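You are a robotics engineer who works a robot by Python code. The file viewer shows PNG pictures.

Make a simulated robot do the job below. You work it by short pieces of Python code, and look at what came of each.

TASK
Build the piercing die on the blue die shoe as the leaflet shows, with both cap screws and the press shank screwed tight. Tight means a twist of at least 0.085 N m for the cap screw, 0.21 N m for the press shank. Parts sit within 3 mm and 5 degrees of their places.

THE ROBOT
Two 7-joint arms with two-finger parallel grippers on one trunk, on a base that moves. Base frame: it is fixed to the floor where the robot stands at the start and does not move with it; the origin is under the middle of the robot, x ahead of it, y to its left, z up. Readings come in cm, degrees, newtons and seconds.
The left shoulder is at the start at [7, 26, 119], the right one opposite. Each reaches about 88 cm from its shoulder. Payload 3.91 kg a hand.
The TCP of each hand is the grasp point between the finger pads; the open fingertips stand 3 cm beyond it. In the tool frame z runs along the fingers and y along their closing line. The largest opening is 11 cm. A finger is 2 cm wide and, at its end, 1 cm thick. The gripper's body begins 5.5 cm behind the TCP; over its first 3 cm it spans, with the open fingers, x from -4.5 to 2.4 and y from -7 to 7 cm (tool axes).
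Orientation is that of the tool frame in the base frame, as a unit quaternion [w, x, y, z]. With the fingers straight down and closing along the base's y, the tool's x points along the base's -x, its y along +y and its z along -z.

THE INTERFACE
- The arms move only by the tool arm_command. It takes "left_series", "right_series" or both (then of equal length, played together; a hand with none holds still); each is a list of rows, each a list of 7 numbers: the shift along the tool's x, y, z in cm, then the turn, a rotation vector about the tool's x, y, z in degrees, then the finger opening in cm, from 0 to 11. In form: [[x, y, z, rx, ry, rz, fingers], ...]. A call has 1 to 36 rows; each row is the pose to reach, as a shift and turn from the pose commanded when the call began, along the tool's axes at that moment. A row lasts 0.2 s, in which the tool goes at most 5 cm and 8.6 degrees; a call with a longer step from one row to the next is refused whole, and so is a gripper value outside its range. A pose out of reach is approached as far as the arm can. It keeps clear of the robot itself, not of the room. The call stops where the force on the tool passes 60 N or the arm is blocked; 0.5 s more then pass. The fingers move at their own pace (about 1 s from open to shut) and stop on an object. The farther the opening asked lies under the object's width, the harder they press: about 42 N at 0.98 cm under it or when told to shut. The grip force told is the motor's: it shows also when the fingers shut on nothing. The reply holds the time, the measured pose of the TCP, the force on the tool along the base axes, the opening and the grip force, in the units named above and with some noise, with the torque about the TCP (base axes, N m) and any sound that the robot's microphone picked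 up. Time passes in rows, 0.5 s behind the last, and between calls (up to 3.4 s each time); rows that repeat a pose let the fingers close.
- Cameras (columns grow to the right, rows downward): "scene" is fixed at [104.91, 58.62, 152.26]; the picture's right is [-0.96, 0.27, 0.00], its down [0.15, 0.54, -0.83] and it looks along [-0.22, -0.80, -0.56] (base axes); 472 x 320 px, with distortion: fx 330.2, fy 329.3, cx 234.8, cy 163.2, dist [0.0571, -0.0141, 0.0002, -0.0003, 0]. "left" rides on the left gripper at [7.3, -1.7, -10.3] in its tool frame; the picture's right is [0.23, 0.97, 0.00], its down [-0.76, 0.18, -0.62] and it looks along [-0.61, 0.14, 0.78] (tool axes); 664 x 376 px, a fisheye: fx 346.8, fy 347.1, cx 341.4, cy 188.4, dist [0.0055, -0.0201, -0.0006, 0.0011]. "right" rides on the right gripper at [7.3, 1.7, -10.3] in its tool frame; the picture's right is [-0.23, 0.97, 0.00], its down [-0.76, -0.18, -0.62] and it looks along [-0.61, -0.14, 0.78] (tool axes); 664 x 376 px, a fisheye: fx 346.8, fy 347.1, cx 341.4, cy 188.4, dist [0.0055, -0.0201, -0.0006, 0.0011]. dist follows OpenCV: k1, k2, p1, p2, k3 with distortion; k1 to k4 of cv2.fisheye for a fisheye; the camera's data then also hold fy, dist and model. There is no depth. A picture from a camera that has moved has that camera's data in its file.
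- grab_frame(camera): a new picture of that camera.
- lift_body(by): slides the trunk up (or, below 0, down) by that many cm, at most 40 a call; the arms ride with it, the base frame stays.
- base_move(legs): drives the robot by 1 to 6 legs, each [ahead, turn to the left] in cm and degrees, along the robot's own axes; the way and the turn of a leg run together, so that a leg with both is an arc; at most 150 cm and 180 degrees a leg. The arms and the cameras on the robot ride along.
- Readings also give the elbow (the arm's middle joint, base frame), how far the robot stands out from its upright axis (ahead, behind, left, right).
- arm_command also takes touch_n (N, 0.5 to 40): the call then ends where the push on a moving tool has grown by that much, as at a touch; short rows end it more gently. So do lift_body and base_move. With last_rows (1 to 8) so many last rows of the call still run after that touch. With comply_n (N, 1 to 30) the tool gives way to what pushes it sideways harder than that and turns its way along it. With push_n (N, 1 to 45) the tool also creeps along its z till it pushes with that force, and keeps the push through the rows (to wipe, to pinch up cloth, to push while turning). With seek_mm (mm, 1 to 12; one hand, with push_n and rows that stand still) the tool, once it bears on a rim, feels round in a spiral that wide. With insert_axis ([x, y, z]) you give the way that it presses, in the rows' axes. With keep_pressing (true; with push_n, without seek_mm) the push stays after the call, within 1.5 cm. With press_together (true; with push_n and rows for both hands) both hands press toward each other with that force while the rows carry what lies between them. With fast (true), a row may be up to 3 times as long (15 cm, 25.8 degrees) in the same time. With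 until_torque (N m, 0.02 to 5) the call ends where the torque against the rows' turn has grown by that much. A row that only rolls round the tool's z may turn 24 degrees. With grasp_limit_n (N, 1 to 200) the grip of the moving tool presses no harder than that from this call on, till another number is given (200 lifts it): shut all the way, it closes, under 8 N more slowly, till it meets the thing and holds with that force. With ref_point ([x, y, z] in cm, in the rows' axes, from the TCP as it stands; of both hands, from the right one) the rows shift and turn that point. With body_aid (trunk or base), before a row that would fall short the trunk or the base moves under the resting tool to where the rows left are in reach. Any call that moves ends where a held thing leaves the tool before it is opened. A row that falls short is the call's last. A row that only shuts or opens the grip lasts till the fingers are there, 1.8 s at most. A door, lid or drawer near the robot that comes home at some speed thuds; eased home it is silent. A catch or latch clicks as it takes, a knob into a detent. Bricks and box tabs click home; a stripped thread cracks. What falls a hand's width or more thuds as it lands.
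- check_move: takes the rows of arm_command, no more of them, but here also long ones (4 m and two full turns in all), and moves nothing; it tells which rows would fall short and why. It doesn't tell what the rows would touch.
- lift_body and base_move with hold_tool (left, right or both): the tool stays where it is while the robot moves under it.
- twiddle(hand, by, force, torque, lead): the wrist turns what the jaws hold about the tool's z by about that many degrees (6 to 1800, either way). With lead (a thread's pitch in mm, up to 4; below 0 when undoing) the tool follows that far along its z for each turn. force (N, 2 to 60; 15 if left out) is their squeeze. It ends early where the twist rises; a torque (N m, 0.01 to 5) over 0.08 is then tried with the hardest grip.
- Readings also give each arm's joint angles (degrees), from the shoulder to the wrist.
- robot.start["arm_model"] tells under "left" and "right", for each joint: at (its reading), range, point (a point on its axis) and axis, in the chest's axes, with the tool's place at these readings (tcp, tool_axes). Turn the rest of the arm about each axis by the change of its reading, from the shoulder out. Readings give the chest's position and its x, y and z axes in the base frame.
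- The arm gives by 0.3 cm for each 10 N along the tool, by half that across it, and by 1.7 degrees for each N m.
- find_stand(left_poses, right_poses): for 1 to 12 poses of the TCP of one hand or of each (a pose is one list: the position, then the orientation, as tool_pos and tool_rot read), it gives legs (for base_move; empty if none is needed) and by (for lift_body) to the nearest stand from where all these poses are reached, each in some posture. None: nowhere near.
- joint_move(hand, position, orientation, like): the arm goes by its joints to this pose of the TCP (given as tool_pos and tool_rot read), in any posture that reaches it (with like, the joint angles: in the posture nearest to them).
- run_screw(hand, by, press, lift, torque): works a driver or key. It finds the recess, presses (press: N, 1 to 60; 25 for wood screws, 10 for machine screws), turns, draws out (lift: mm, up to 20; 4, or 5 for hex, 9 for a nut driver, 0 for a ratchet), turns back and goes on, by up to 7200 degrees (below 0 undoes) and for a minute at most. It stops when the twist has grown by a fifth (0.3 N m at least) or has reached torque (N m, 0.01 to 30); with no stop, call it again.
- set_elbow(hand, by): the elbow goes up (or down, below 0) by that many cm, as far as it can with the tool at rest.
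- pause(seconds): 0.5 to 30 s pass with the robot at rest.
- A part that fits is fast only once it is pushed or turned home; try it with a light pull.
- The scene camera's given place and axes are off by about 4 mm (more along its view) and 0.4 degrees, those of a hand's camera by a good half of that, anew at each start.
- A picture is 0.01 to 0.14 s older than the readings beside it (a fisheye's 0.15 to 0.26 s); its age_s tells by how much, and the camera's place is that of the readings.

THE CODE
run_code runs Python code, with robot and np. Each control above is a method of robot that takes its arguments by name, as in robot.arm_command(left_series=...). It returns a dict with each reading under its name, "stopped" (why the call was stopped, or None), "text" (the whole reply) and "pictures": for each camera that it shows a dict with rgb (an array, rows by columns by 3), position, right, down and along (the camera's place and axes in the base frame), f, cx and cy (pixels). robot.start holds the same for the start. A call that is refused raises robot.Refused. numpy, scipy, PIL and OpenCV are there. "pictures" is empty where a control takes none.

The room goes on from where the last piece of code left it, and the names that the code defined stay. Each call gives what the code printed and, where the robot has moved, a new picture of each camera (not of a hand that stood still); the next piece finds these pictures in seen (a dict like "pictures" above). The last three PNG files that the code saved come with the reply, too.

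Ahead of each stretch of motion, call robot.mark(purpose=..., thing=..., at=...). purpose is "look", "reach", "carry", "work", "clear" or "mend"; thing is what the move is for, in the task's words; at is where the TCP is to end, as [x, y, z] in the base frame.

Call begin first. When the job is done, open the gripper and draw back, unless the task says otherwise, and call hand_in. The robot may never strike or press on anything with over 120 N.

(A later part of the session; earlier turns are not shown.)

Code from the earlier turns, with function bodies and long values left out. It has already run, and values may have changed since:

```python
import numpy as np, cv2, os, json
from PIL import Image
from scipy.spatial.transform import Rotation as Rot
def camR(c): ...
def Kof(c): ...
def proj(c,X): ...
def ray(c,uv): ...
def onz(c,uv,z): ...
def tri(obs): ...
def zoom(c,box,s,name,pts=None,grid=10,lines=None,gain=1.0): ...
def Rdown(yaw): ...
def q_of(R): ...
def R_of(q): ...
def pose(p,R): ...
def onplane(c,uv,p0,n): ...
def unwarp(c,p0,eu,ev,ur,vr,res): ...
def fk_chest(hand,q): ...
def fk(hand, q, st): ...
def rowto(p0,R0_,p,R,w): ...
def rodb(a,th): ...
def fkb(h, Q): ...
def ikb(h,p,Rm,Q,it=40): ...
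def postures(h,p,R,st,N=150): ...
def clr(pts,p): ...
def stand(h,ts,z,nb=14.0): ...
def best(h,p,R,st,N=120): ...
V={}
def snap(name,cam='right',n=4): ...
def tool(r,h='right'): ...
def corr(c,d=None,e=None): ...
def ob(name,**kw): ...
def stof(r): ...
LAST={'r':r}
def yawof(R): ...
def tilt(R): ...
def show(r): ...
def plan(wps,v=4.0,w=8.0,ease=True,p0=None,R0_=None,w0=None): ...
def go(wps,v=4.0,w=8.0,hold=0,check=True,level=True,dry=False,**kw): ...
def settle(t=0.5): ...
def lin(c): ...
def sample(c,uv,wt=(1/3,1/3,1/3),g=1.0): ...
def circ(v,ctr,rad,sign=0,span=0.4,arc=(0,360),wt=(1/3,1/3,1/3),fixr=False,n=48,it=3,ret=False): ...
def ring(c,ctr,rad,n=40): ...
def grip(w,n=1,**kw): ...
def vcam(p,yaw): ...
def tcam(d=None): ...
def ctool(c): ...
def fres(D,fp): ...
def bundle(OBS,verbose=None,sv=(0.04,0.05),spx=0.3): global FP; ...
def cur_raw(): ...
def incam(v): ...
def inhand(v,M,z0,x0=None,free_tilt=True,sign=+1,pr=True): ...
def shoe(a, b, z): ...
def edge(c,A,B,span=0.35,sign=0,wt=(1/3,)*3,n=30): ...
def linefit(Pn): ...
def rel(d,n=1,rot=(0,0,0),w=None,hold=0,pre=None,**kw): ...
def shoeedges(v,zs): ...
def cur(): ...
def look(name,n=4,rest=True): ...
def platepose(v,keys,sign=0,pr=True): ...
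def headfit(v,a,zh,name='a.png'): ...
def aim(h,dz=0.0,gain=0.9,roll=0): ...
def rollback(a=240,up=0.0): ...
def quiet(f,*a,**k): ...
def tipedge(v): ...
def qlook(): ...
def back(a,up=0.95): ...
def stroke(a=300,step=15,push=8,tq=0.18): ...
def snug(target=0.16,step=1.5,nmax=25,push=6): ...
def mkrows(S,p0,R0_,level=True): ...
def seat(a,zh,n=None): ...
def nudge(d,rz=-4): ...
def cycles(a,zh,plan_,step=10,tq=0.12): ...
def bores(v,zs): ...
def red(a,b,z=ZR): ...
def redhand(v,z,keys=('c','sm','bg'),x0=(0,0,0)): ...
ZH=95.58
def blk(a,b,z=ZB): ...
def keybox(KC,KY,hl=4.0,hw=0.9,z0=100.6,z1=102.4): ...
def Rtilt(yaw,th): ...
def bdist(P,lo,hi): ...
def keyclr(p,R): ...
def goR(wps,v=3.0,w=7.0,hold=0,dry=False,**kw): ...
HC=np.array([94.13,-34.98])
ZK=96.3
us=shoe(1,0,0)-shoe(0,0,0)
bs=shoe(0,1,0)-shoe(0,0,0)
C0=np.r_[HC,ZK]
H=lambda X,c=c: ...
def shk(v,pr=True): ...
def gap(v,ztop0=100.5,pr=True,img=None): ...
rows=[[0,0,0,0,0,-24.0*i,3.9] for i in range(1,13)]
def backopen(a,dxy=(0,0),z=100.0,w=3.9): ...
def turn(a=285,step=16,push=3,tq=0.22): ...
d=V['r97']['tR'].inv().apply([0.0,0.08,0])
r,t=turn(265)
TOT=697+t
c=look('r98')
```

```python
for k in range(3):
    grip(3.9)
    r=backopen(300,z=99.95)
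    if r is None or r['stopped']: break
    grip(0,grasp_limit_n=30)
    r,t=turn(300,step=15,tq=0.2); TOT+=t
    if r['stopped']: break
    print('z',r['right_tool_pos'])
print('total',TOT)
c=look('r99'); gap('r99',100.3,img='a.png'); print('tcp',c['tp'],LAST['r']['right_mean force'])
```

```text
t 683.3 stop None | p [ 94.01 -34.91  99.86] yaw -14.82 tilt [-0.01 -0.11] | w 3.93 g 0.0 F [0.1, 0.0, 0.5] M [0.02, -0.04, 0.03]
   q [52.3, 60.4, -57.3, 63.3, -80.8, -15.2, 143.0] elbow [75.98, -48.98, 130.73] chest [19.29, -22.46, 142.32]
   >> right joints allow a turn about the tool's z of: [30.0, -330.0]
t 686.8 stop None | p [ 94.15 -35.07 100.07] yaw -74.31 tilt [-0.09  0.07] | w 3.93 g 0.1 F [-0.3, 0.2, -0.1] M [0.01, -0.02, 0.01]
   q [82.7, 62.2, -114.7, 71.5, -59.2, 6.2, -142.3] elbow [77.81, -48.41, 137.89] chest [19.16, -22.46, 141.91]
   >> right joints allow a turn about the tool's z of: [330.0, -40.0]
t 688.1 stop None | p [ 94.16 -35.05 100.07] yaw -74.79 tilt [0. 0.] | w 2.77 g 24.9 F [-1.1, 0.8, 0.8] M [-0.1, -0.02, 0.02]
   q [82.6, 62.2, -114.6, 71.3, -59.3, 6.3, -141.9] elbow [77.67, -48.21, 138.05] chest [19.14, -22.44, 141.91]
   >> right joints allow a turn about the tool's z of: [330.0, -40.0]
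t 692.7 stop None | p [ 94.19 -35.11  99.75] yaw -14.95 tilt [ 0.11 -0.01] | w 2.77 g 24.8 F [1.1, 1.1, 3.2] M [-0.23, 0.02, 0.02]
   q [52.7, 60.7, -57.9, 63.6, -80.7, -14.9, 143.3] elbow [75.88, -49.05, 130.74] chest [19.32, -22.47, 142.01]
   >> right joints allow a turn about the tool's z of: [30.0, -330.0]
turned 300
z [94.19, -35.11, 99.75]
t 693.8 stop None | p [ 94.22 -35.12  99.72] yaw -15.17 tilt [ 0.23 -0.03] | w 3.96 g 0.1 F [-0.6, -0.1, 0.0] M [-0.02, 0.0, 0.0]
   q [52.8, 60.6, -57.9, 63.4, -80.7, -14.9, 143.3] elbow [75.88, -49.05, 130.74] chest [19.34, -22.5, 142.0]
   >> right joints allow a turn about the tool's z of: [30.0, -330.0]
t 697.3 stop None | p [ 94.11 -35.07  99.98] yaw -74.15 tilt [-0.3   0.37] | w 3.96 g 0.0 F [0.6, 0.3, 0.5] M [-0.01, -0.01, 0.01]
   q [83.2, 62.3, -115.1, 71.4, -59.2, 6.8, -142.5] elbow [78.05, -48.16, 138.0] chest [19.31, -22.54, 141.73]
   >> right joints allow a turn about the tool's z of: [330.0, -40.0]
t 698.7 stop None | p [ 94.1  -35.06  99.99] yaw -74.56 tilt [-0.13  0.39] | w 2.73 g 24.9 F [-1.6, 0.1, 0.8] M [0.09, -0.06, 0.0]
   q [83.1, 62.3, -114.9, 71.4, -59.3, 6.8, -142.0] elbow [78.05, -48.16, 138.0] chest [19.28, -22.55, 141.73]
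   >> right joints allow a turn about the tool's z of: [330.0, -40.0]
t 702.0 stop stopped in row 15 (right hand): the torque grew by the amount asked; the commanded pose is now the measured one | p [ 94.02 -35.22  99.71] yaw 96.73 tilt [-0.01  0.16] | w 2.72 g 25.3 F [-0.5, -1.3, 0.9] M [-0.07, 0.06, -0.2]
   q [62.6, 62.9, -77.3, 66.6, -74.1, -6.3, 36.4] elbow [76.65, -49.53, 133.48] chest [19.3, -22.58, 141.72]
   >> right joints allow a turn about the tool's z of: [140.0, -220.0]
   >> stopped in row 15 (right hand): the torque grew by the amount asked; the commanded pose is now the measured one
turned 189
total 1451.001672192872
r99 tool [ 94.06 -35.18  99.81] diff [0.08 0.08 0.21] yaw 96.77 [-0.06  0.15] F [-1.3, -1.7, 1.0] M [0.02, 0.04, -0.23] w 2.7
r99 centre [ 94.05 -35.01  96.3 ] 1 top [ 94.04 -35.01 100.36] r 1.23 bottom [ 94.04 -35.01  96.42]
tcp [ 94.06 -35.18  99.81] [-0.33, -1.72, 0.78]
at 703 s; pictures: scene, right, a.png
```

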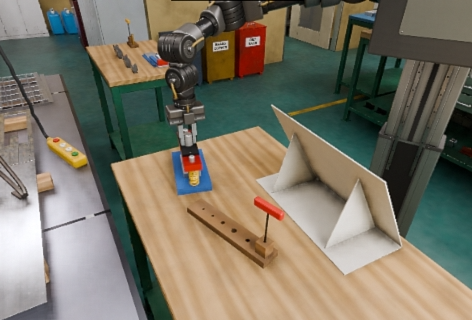

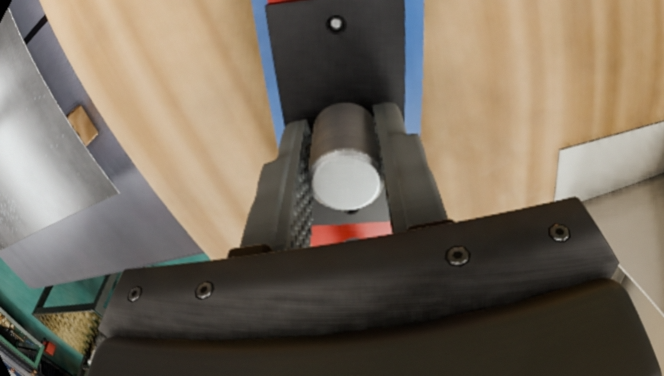

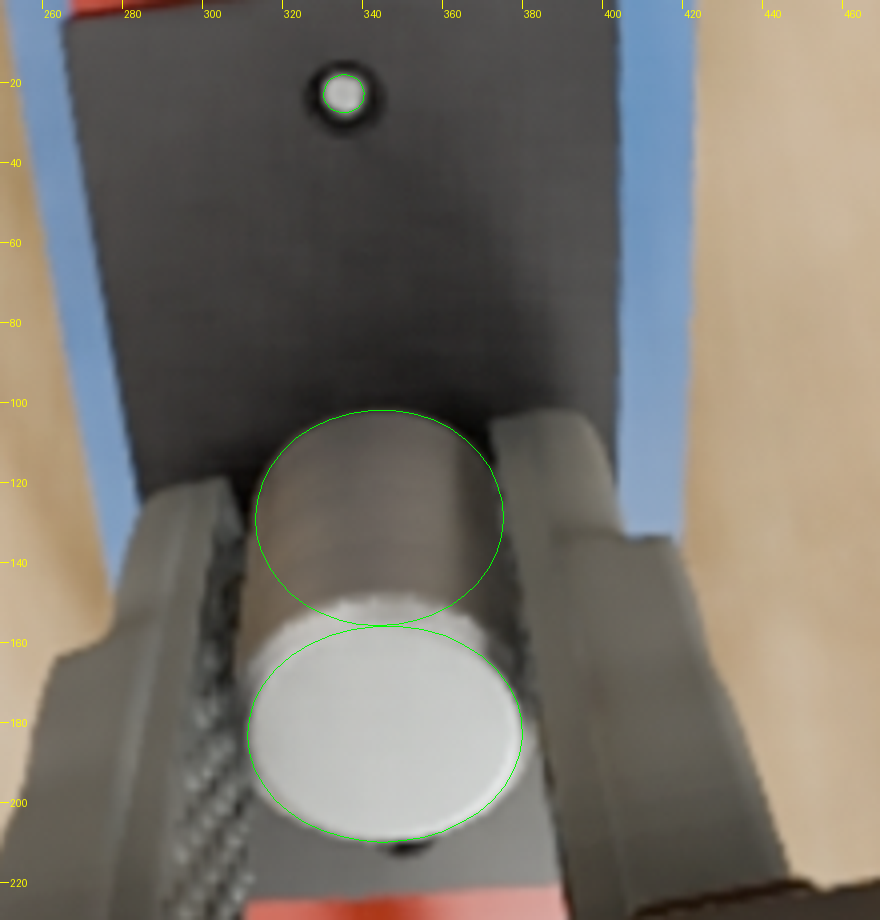

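```python
cc=corr(V['r99'])
for b in(2.7,-2.7):
    E=edge(cc,C0-5.5*us+b*bs,C0-2.0*us+b*bs,0.3,0,wt=(0,0,1)); print(b,linefit(E))
m=snug(target=0.33,step=0.8,nmax=6,push=4)
```

```text
2.7 (array([ 96.61, -38.82,  96.3 ]), np.float64(87.91090345353618), np.float64(0.0047276563985248436))
-2.7 (array([ 91.2 , -38.63,  96.3 ]), np.float64(87.8337451269705), np.float64(0.007710665712729824))
0 turned -0.1 M [-0.13, 0.0, 0.11] F [-1.1, -4.3, 2.4] z 99.73 w 2.7 None []
1 turned 0.5 M [0.04, -0.01, 0.24] F [-1.8, -4.3, 3.4] z 99.80 w 2.7 None []
2 turned 1.0 M [-0.11, -0.01, 0.31] F [-0.4, -3.4, 5.0] z 99.79 w 2.7 None []
3 turned 1.7 M [0.05, 0.04, 0.28] F [-1.6, -2.6, 2.4] z 99.72 w 2.7 None []
4 turned 2.6 M [-0.16, 0.06, 0.31] F [-1.0, -1.6, 3.8] z 99.78 w 2.7 None []
5 turned 3.6 M [-0.02, 0.05, 0.35] F [1.0, -3.4, 4.4] z 99.75 w 2.75 None []
at 709 s; pictures: scene, right
```

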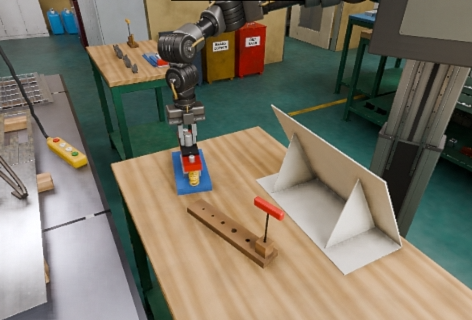

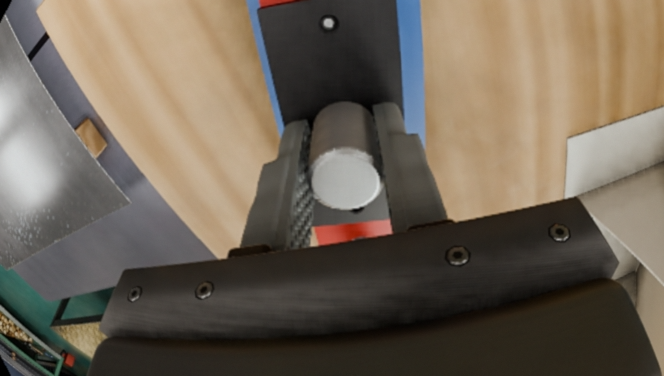

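```python
c=look('r100'); print([robot.grab_frame(camera='scene').get('right_moment') for i in range(4)], LAST['r']['right_mean force'])
cc=corr(c)
for b in(2.7,-2.7):
    E=edge(cc,C0-5.5*us+b*bs,C0-2.0*us+b*bs,0.3,0,wt=(0,0,1)); print(b,linefit(E))
gap('r100',100.3)
s=snap('s100','scene',4); zoom(s,(160,95,215,200),9,'b.png',grid=10)
```

```text
r100 tool [ 94.11 -35.02  99.75] diff [-0.03  0.02 -0.08] yaw 93.02 [0.06 0.01] F [0.7, -3.0, 4.8] M [0.09, 0.09, 0.31] w 2.75
[None, None, None, None] [-0.15, -3.09, 5.31]
2.7 (array([ 96.63, -38.82,  96.3 ]), np.float64(87.68943833199164), np.float64(0.005231635359830944))
-2.7 (array([ 91.24, -38.63,  96.3 ]), np.float64(87.56987300177717), np.float64(0.006928135162228601))
r100 centre [ 94.09 -34.93  96.3 ] 1 top [ 94.09 -34.93 100.35] r 1.226 bottom [ 94.1  -34.93  96.41]
at 710 s; pictures: scene, b.png
```

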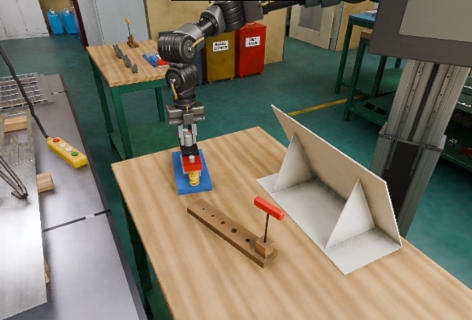

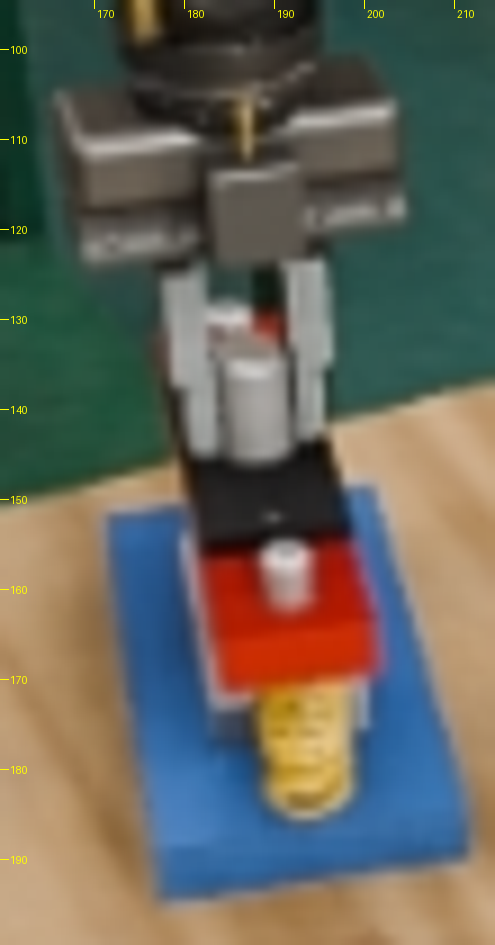

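```python
robot.mark(purpose='clear',thing='press shank',at=[85,-42,114])
grip(5.0,grasp_limit_n=200)
p,R=cur()
go([([p[0],p[1],105.5],None,6.0),([91,-37.5,111],None,8.0),([85,-42,114],None,9.0)],v=3.0)
c=look('r101')
s=snap('s101','scene',4); zoom(s,(150,105,300,280),6,'b.png',grid=20)
zoom(c,(100,0,500,260),3,'a.png',grid=50,gain=1.2)
```

```text
t 710.9 stop None | p [ 94.15 -35.08  99.79] yaw 93.08 tilt [0. 0.] | w 5.02 g 0.1 F [0.2, 0.0, -1.3] M [0.0, 0.05, 0.0]
   q [62.2, 62.7, -76.5, 66.3, -74.4, -6.7, 39.9] elbow [76.71, -49.4, 133.02] chest [19.25, -22.44, 141.64]
   >> right joints allow a turn about the tool's z of: [130.0, -220.0]
t 713.2 stop None | p [ 84.93 -42.04 113.81] yaw 92.43 tilt [-0.01  0.49] | w 8.97 g 0.1 F [-0.2, -0.6, -0.2] M [-0.02, -0.02, 0.03]
   q [116.8, 84.9, -122.2, 105.8, -83.8, 1.0, 59.6] elbow [71.58, -60.95, 142.8] chest [19.25, -22.46, 141.64]
   >> right joints allow a turn about the tool's z of: [110.0, -230.0]
r101 tool [ 84.93 -42.06 113.84] diff [-0.04 -0.1   0.04] yaw 92.41 [-0.09  0.41] F [-1.0, 0.2, 0.0] M [-0.01, 0.0, -0.01] w 8.97
at 714 s; pictures: scene, right, b.png, a.png
```

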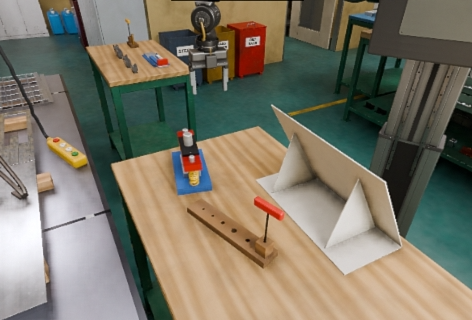

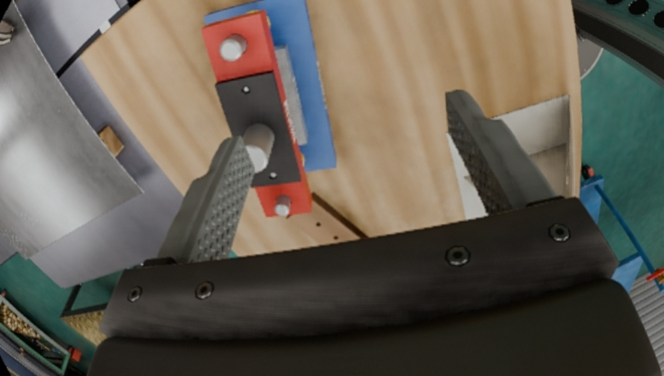

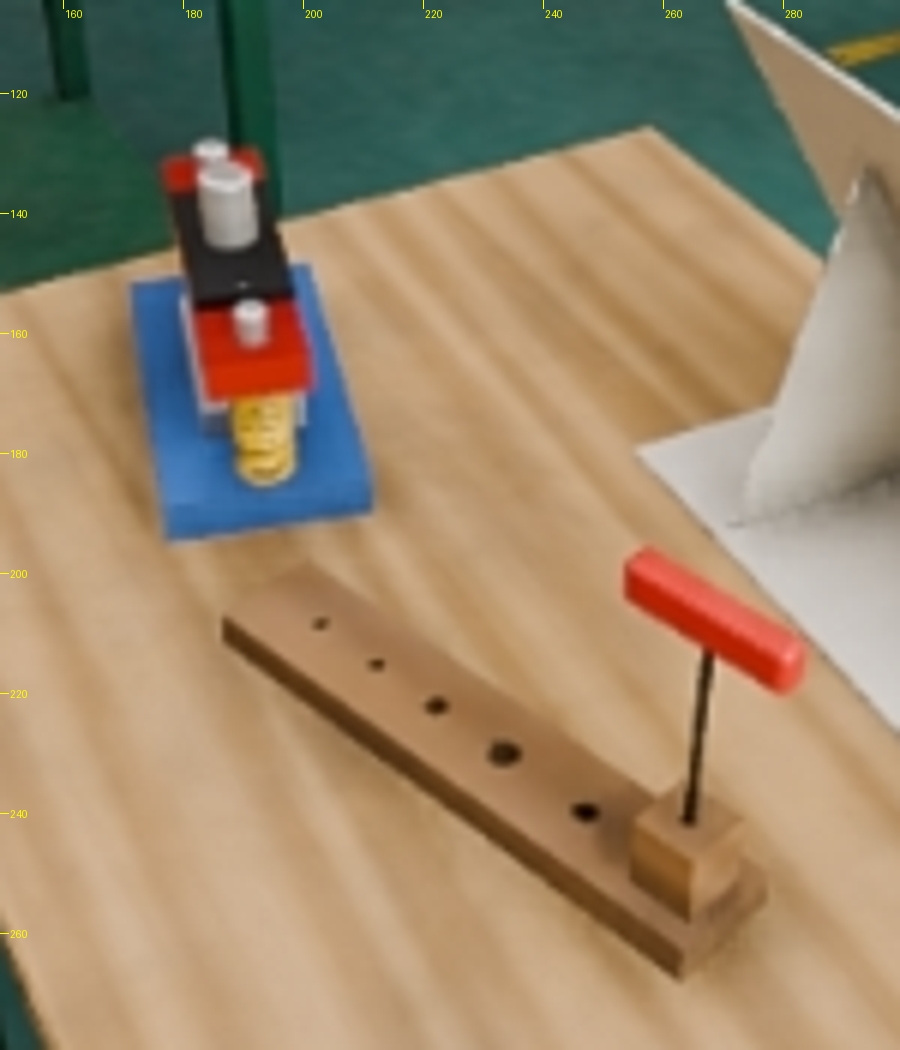

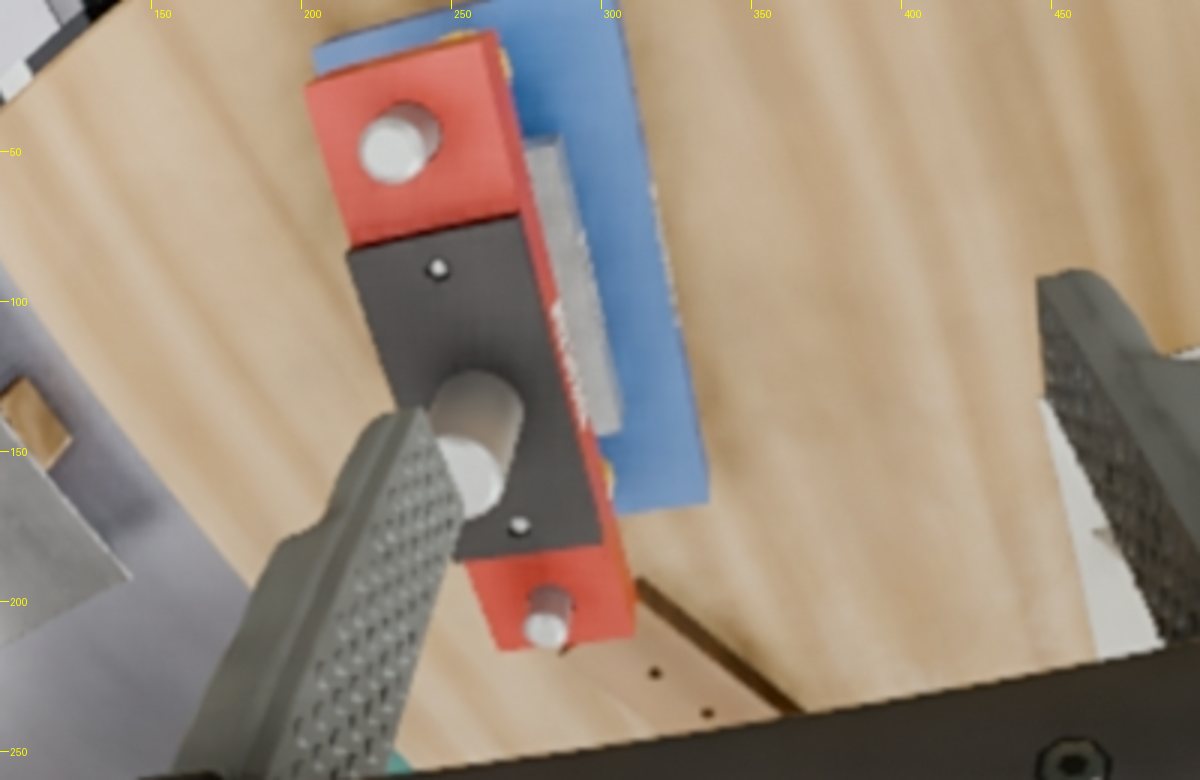

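```python
a=zoom(robot.start['pictures']['scene'],(100,90,420,290),2.6,None,grid=50); b=zoom(V['s101'],(100,90,420,290),2.6,None,grid=50)
W_=Image.new('RGB',(a.width,a.height*2)); W_.paste(a,(0,0)); W_.paste(b,(0,a.height)); W_.save('a.png')
cc=corr(V['r101'])
for (a0,a1,b_,z) in[(-10.5,-6.5,2.7,ZH),(6.8,10.5,2.7,ZH),(-5.5,-1,2.7,ZK),(-9,9,-5.4,87.4)]:
    base=np.r_[HC,z]; E=edge(cc,base+a0*us+b_*bs,base+a1*us+b_*bs,0.4,0,wt=(1,0,-1) if z!=ZK else (1,0,0)); m,h,sd=linefit(E); print(a0,a1,z,'b',round(float((m-base)@bs),2),'heading',round(h,2),round(sd,3))
```

```text
-10.5 -6.5 95.58 b 2.67 heading 87.83 0.008
6.8 10.5 95.58 b 2.7 heading 87.51 0.01
-5.5 -1 96.3 b 2.67 heading 87.52 0.015
-9 9 87.4 b -5.65 heading 87.87 0.048
at 714 s; pictures: a.png
```

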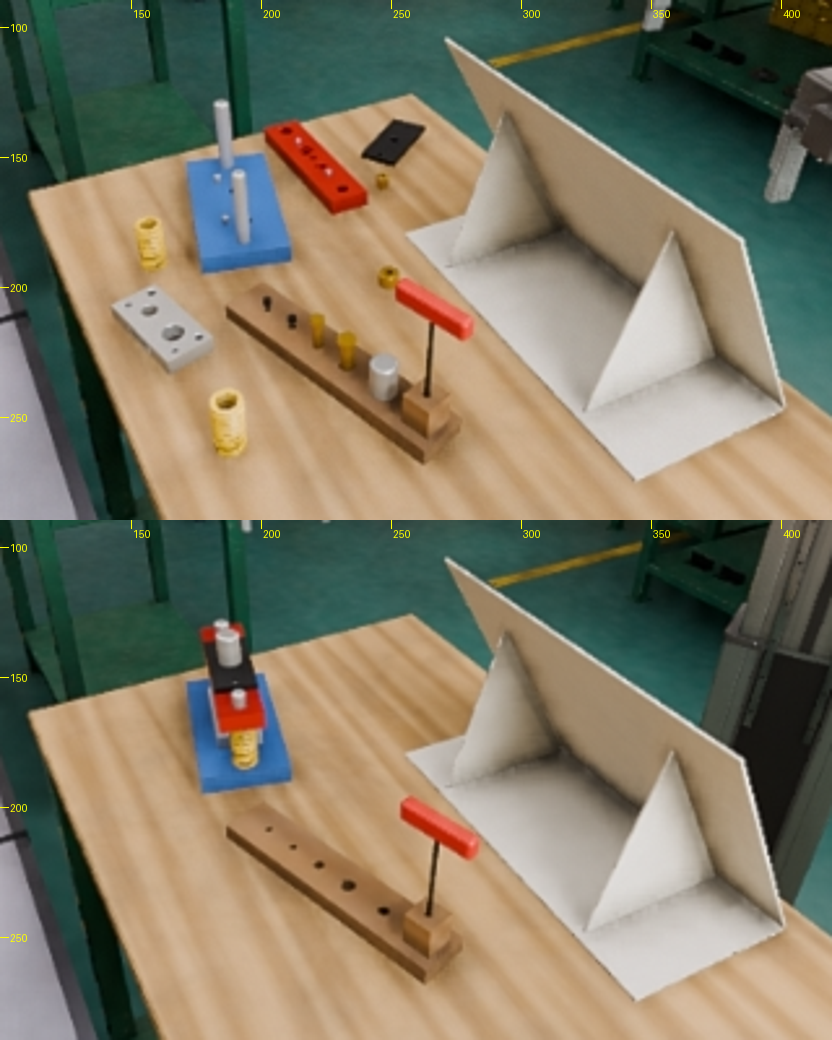

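Request:
hand_in()

```text
Handed in.
```

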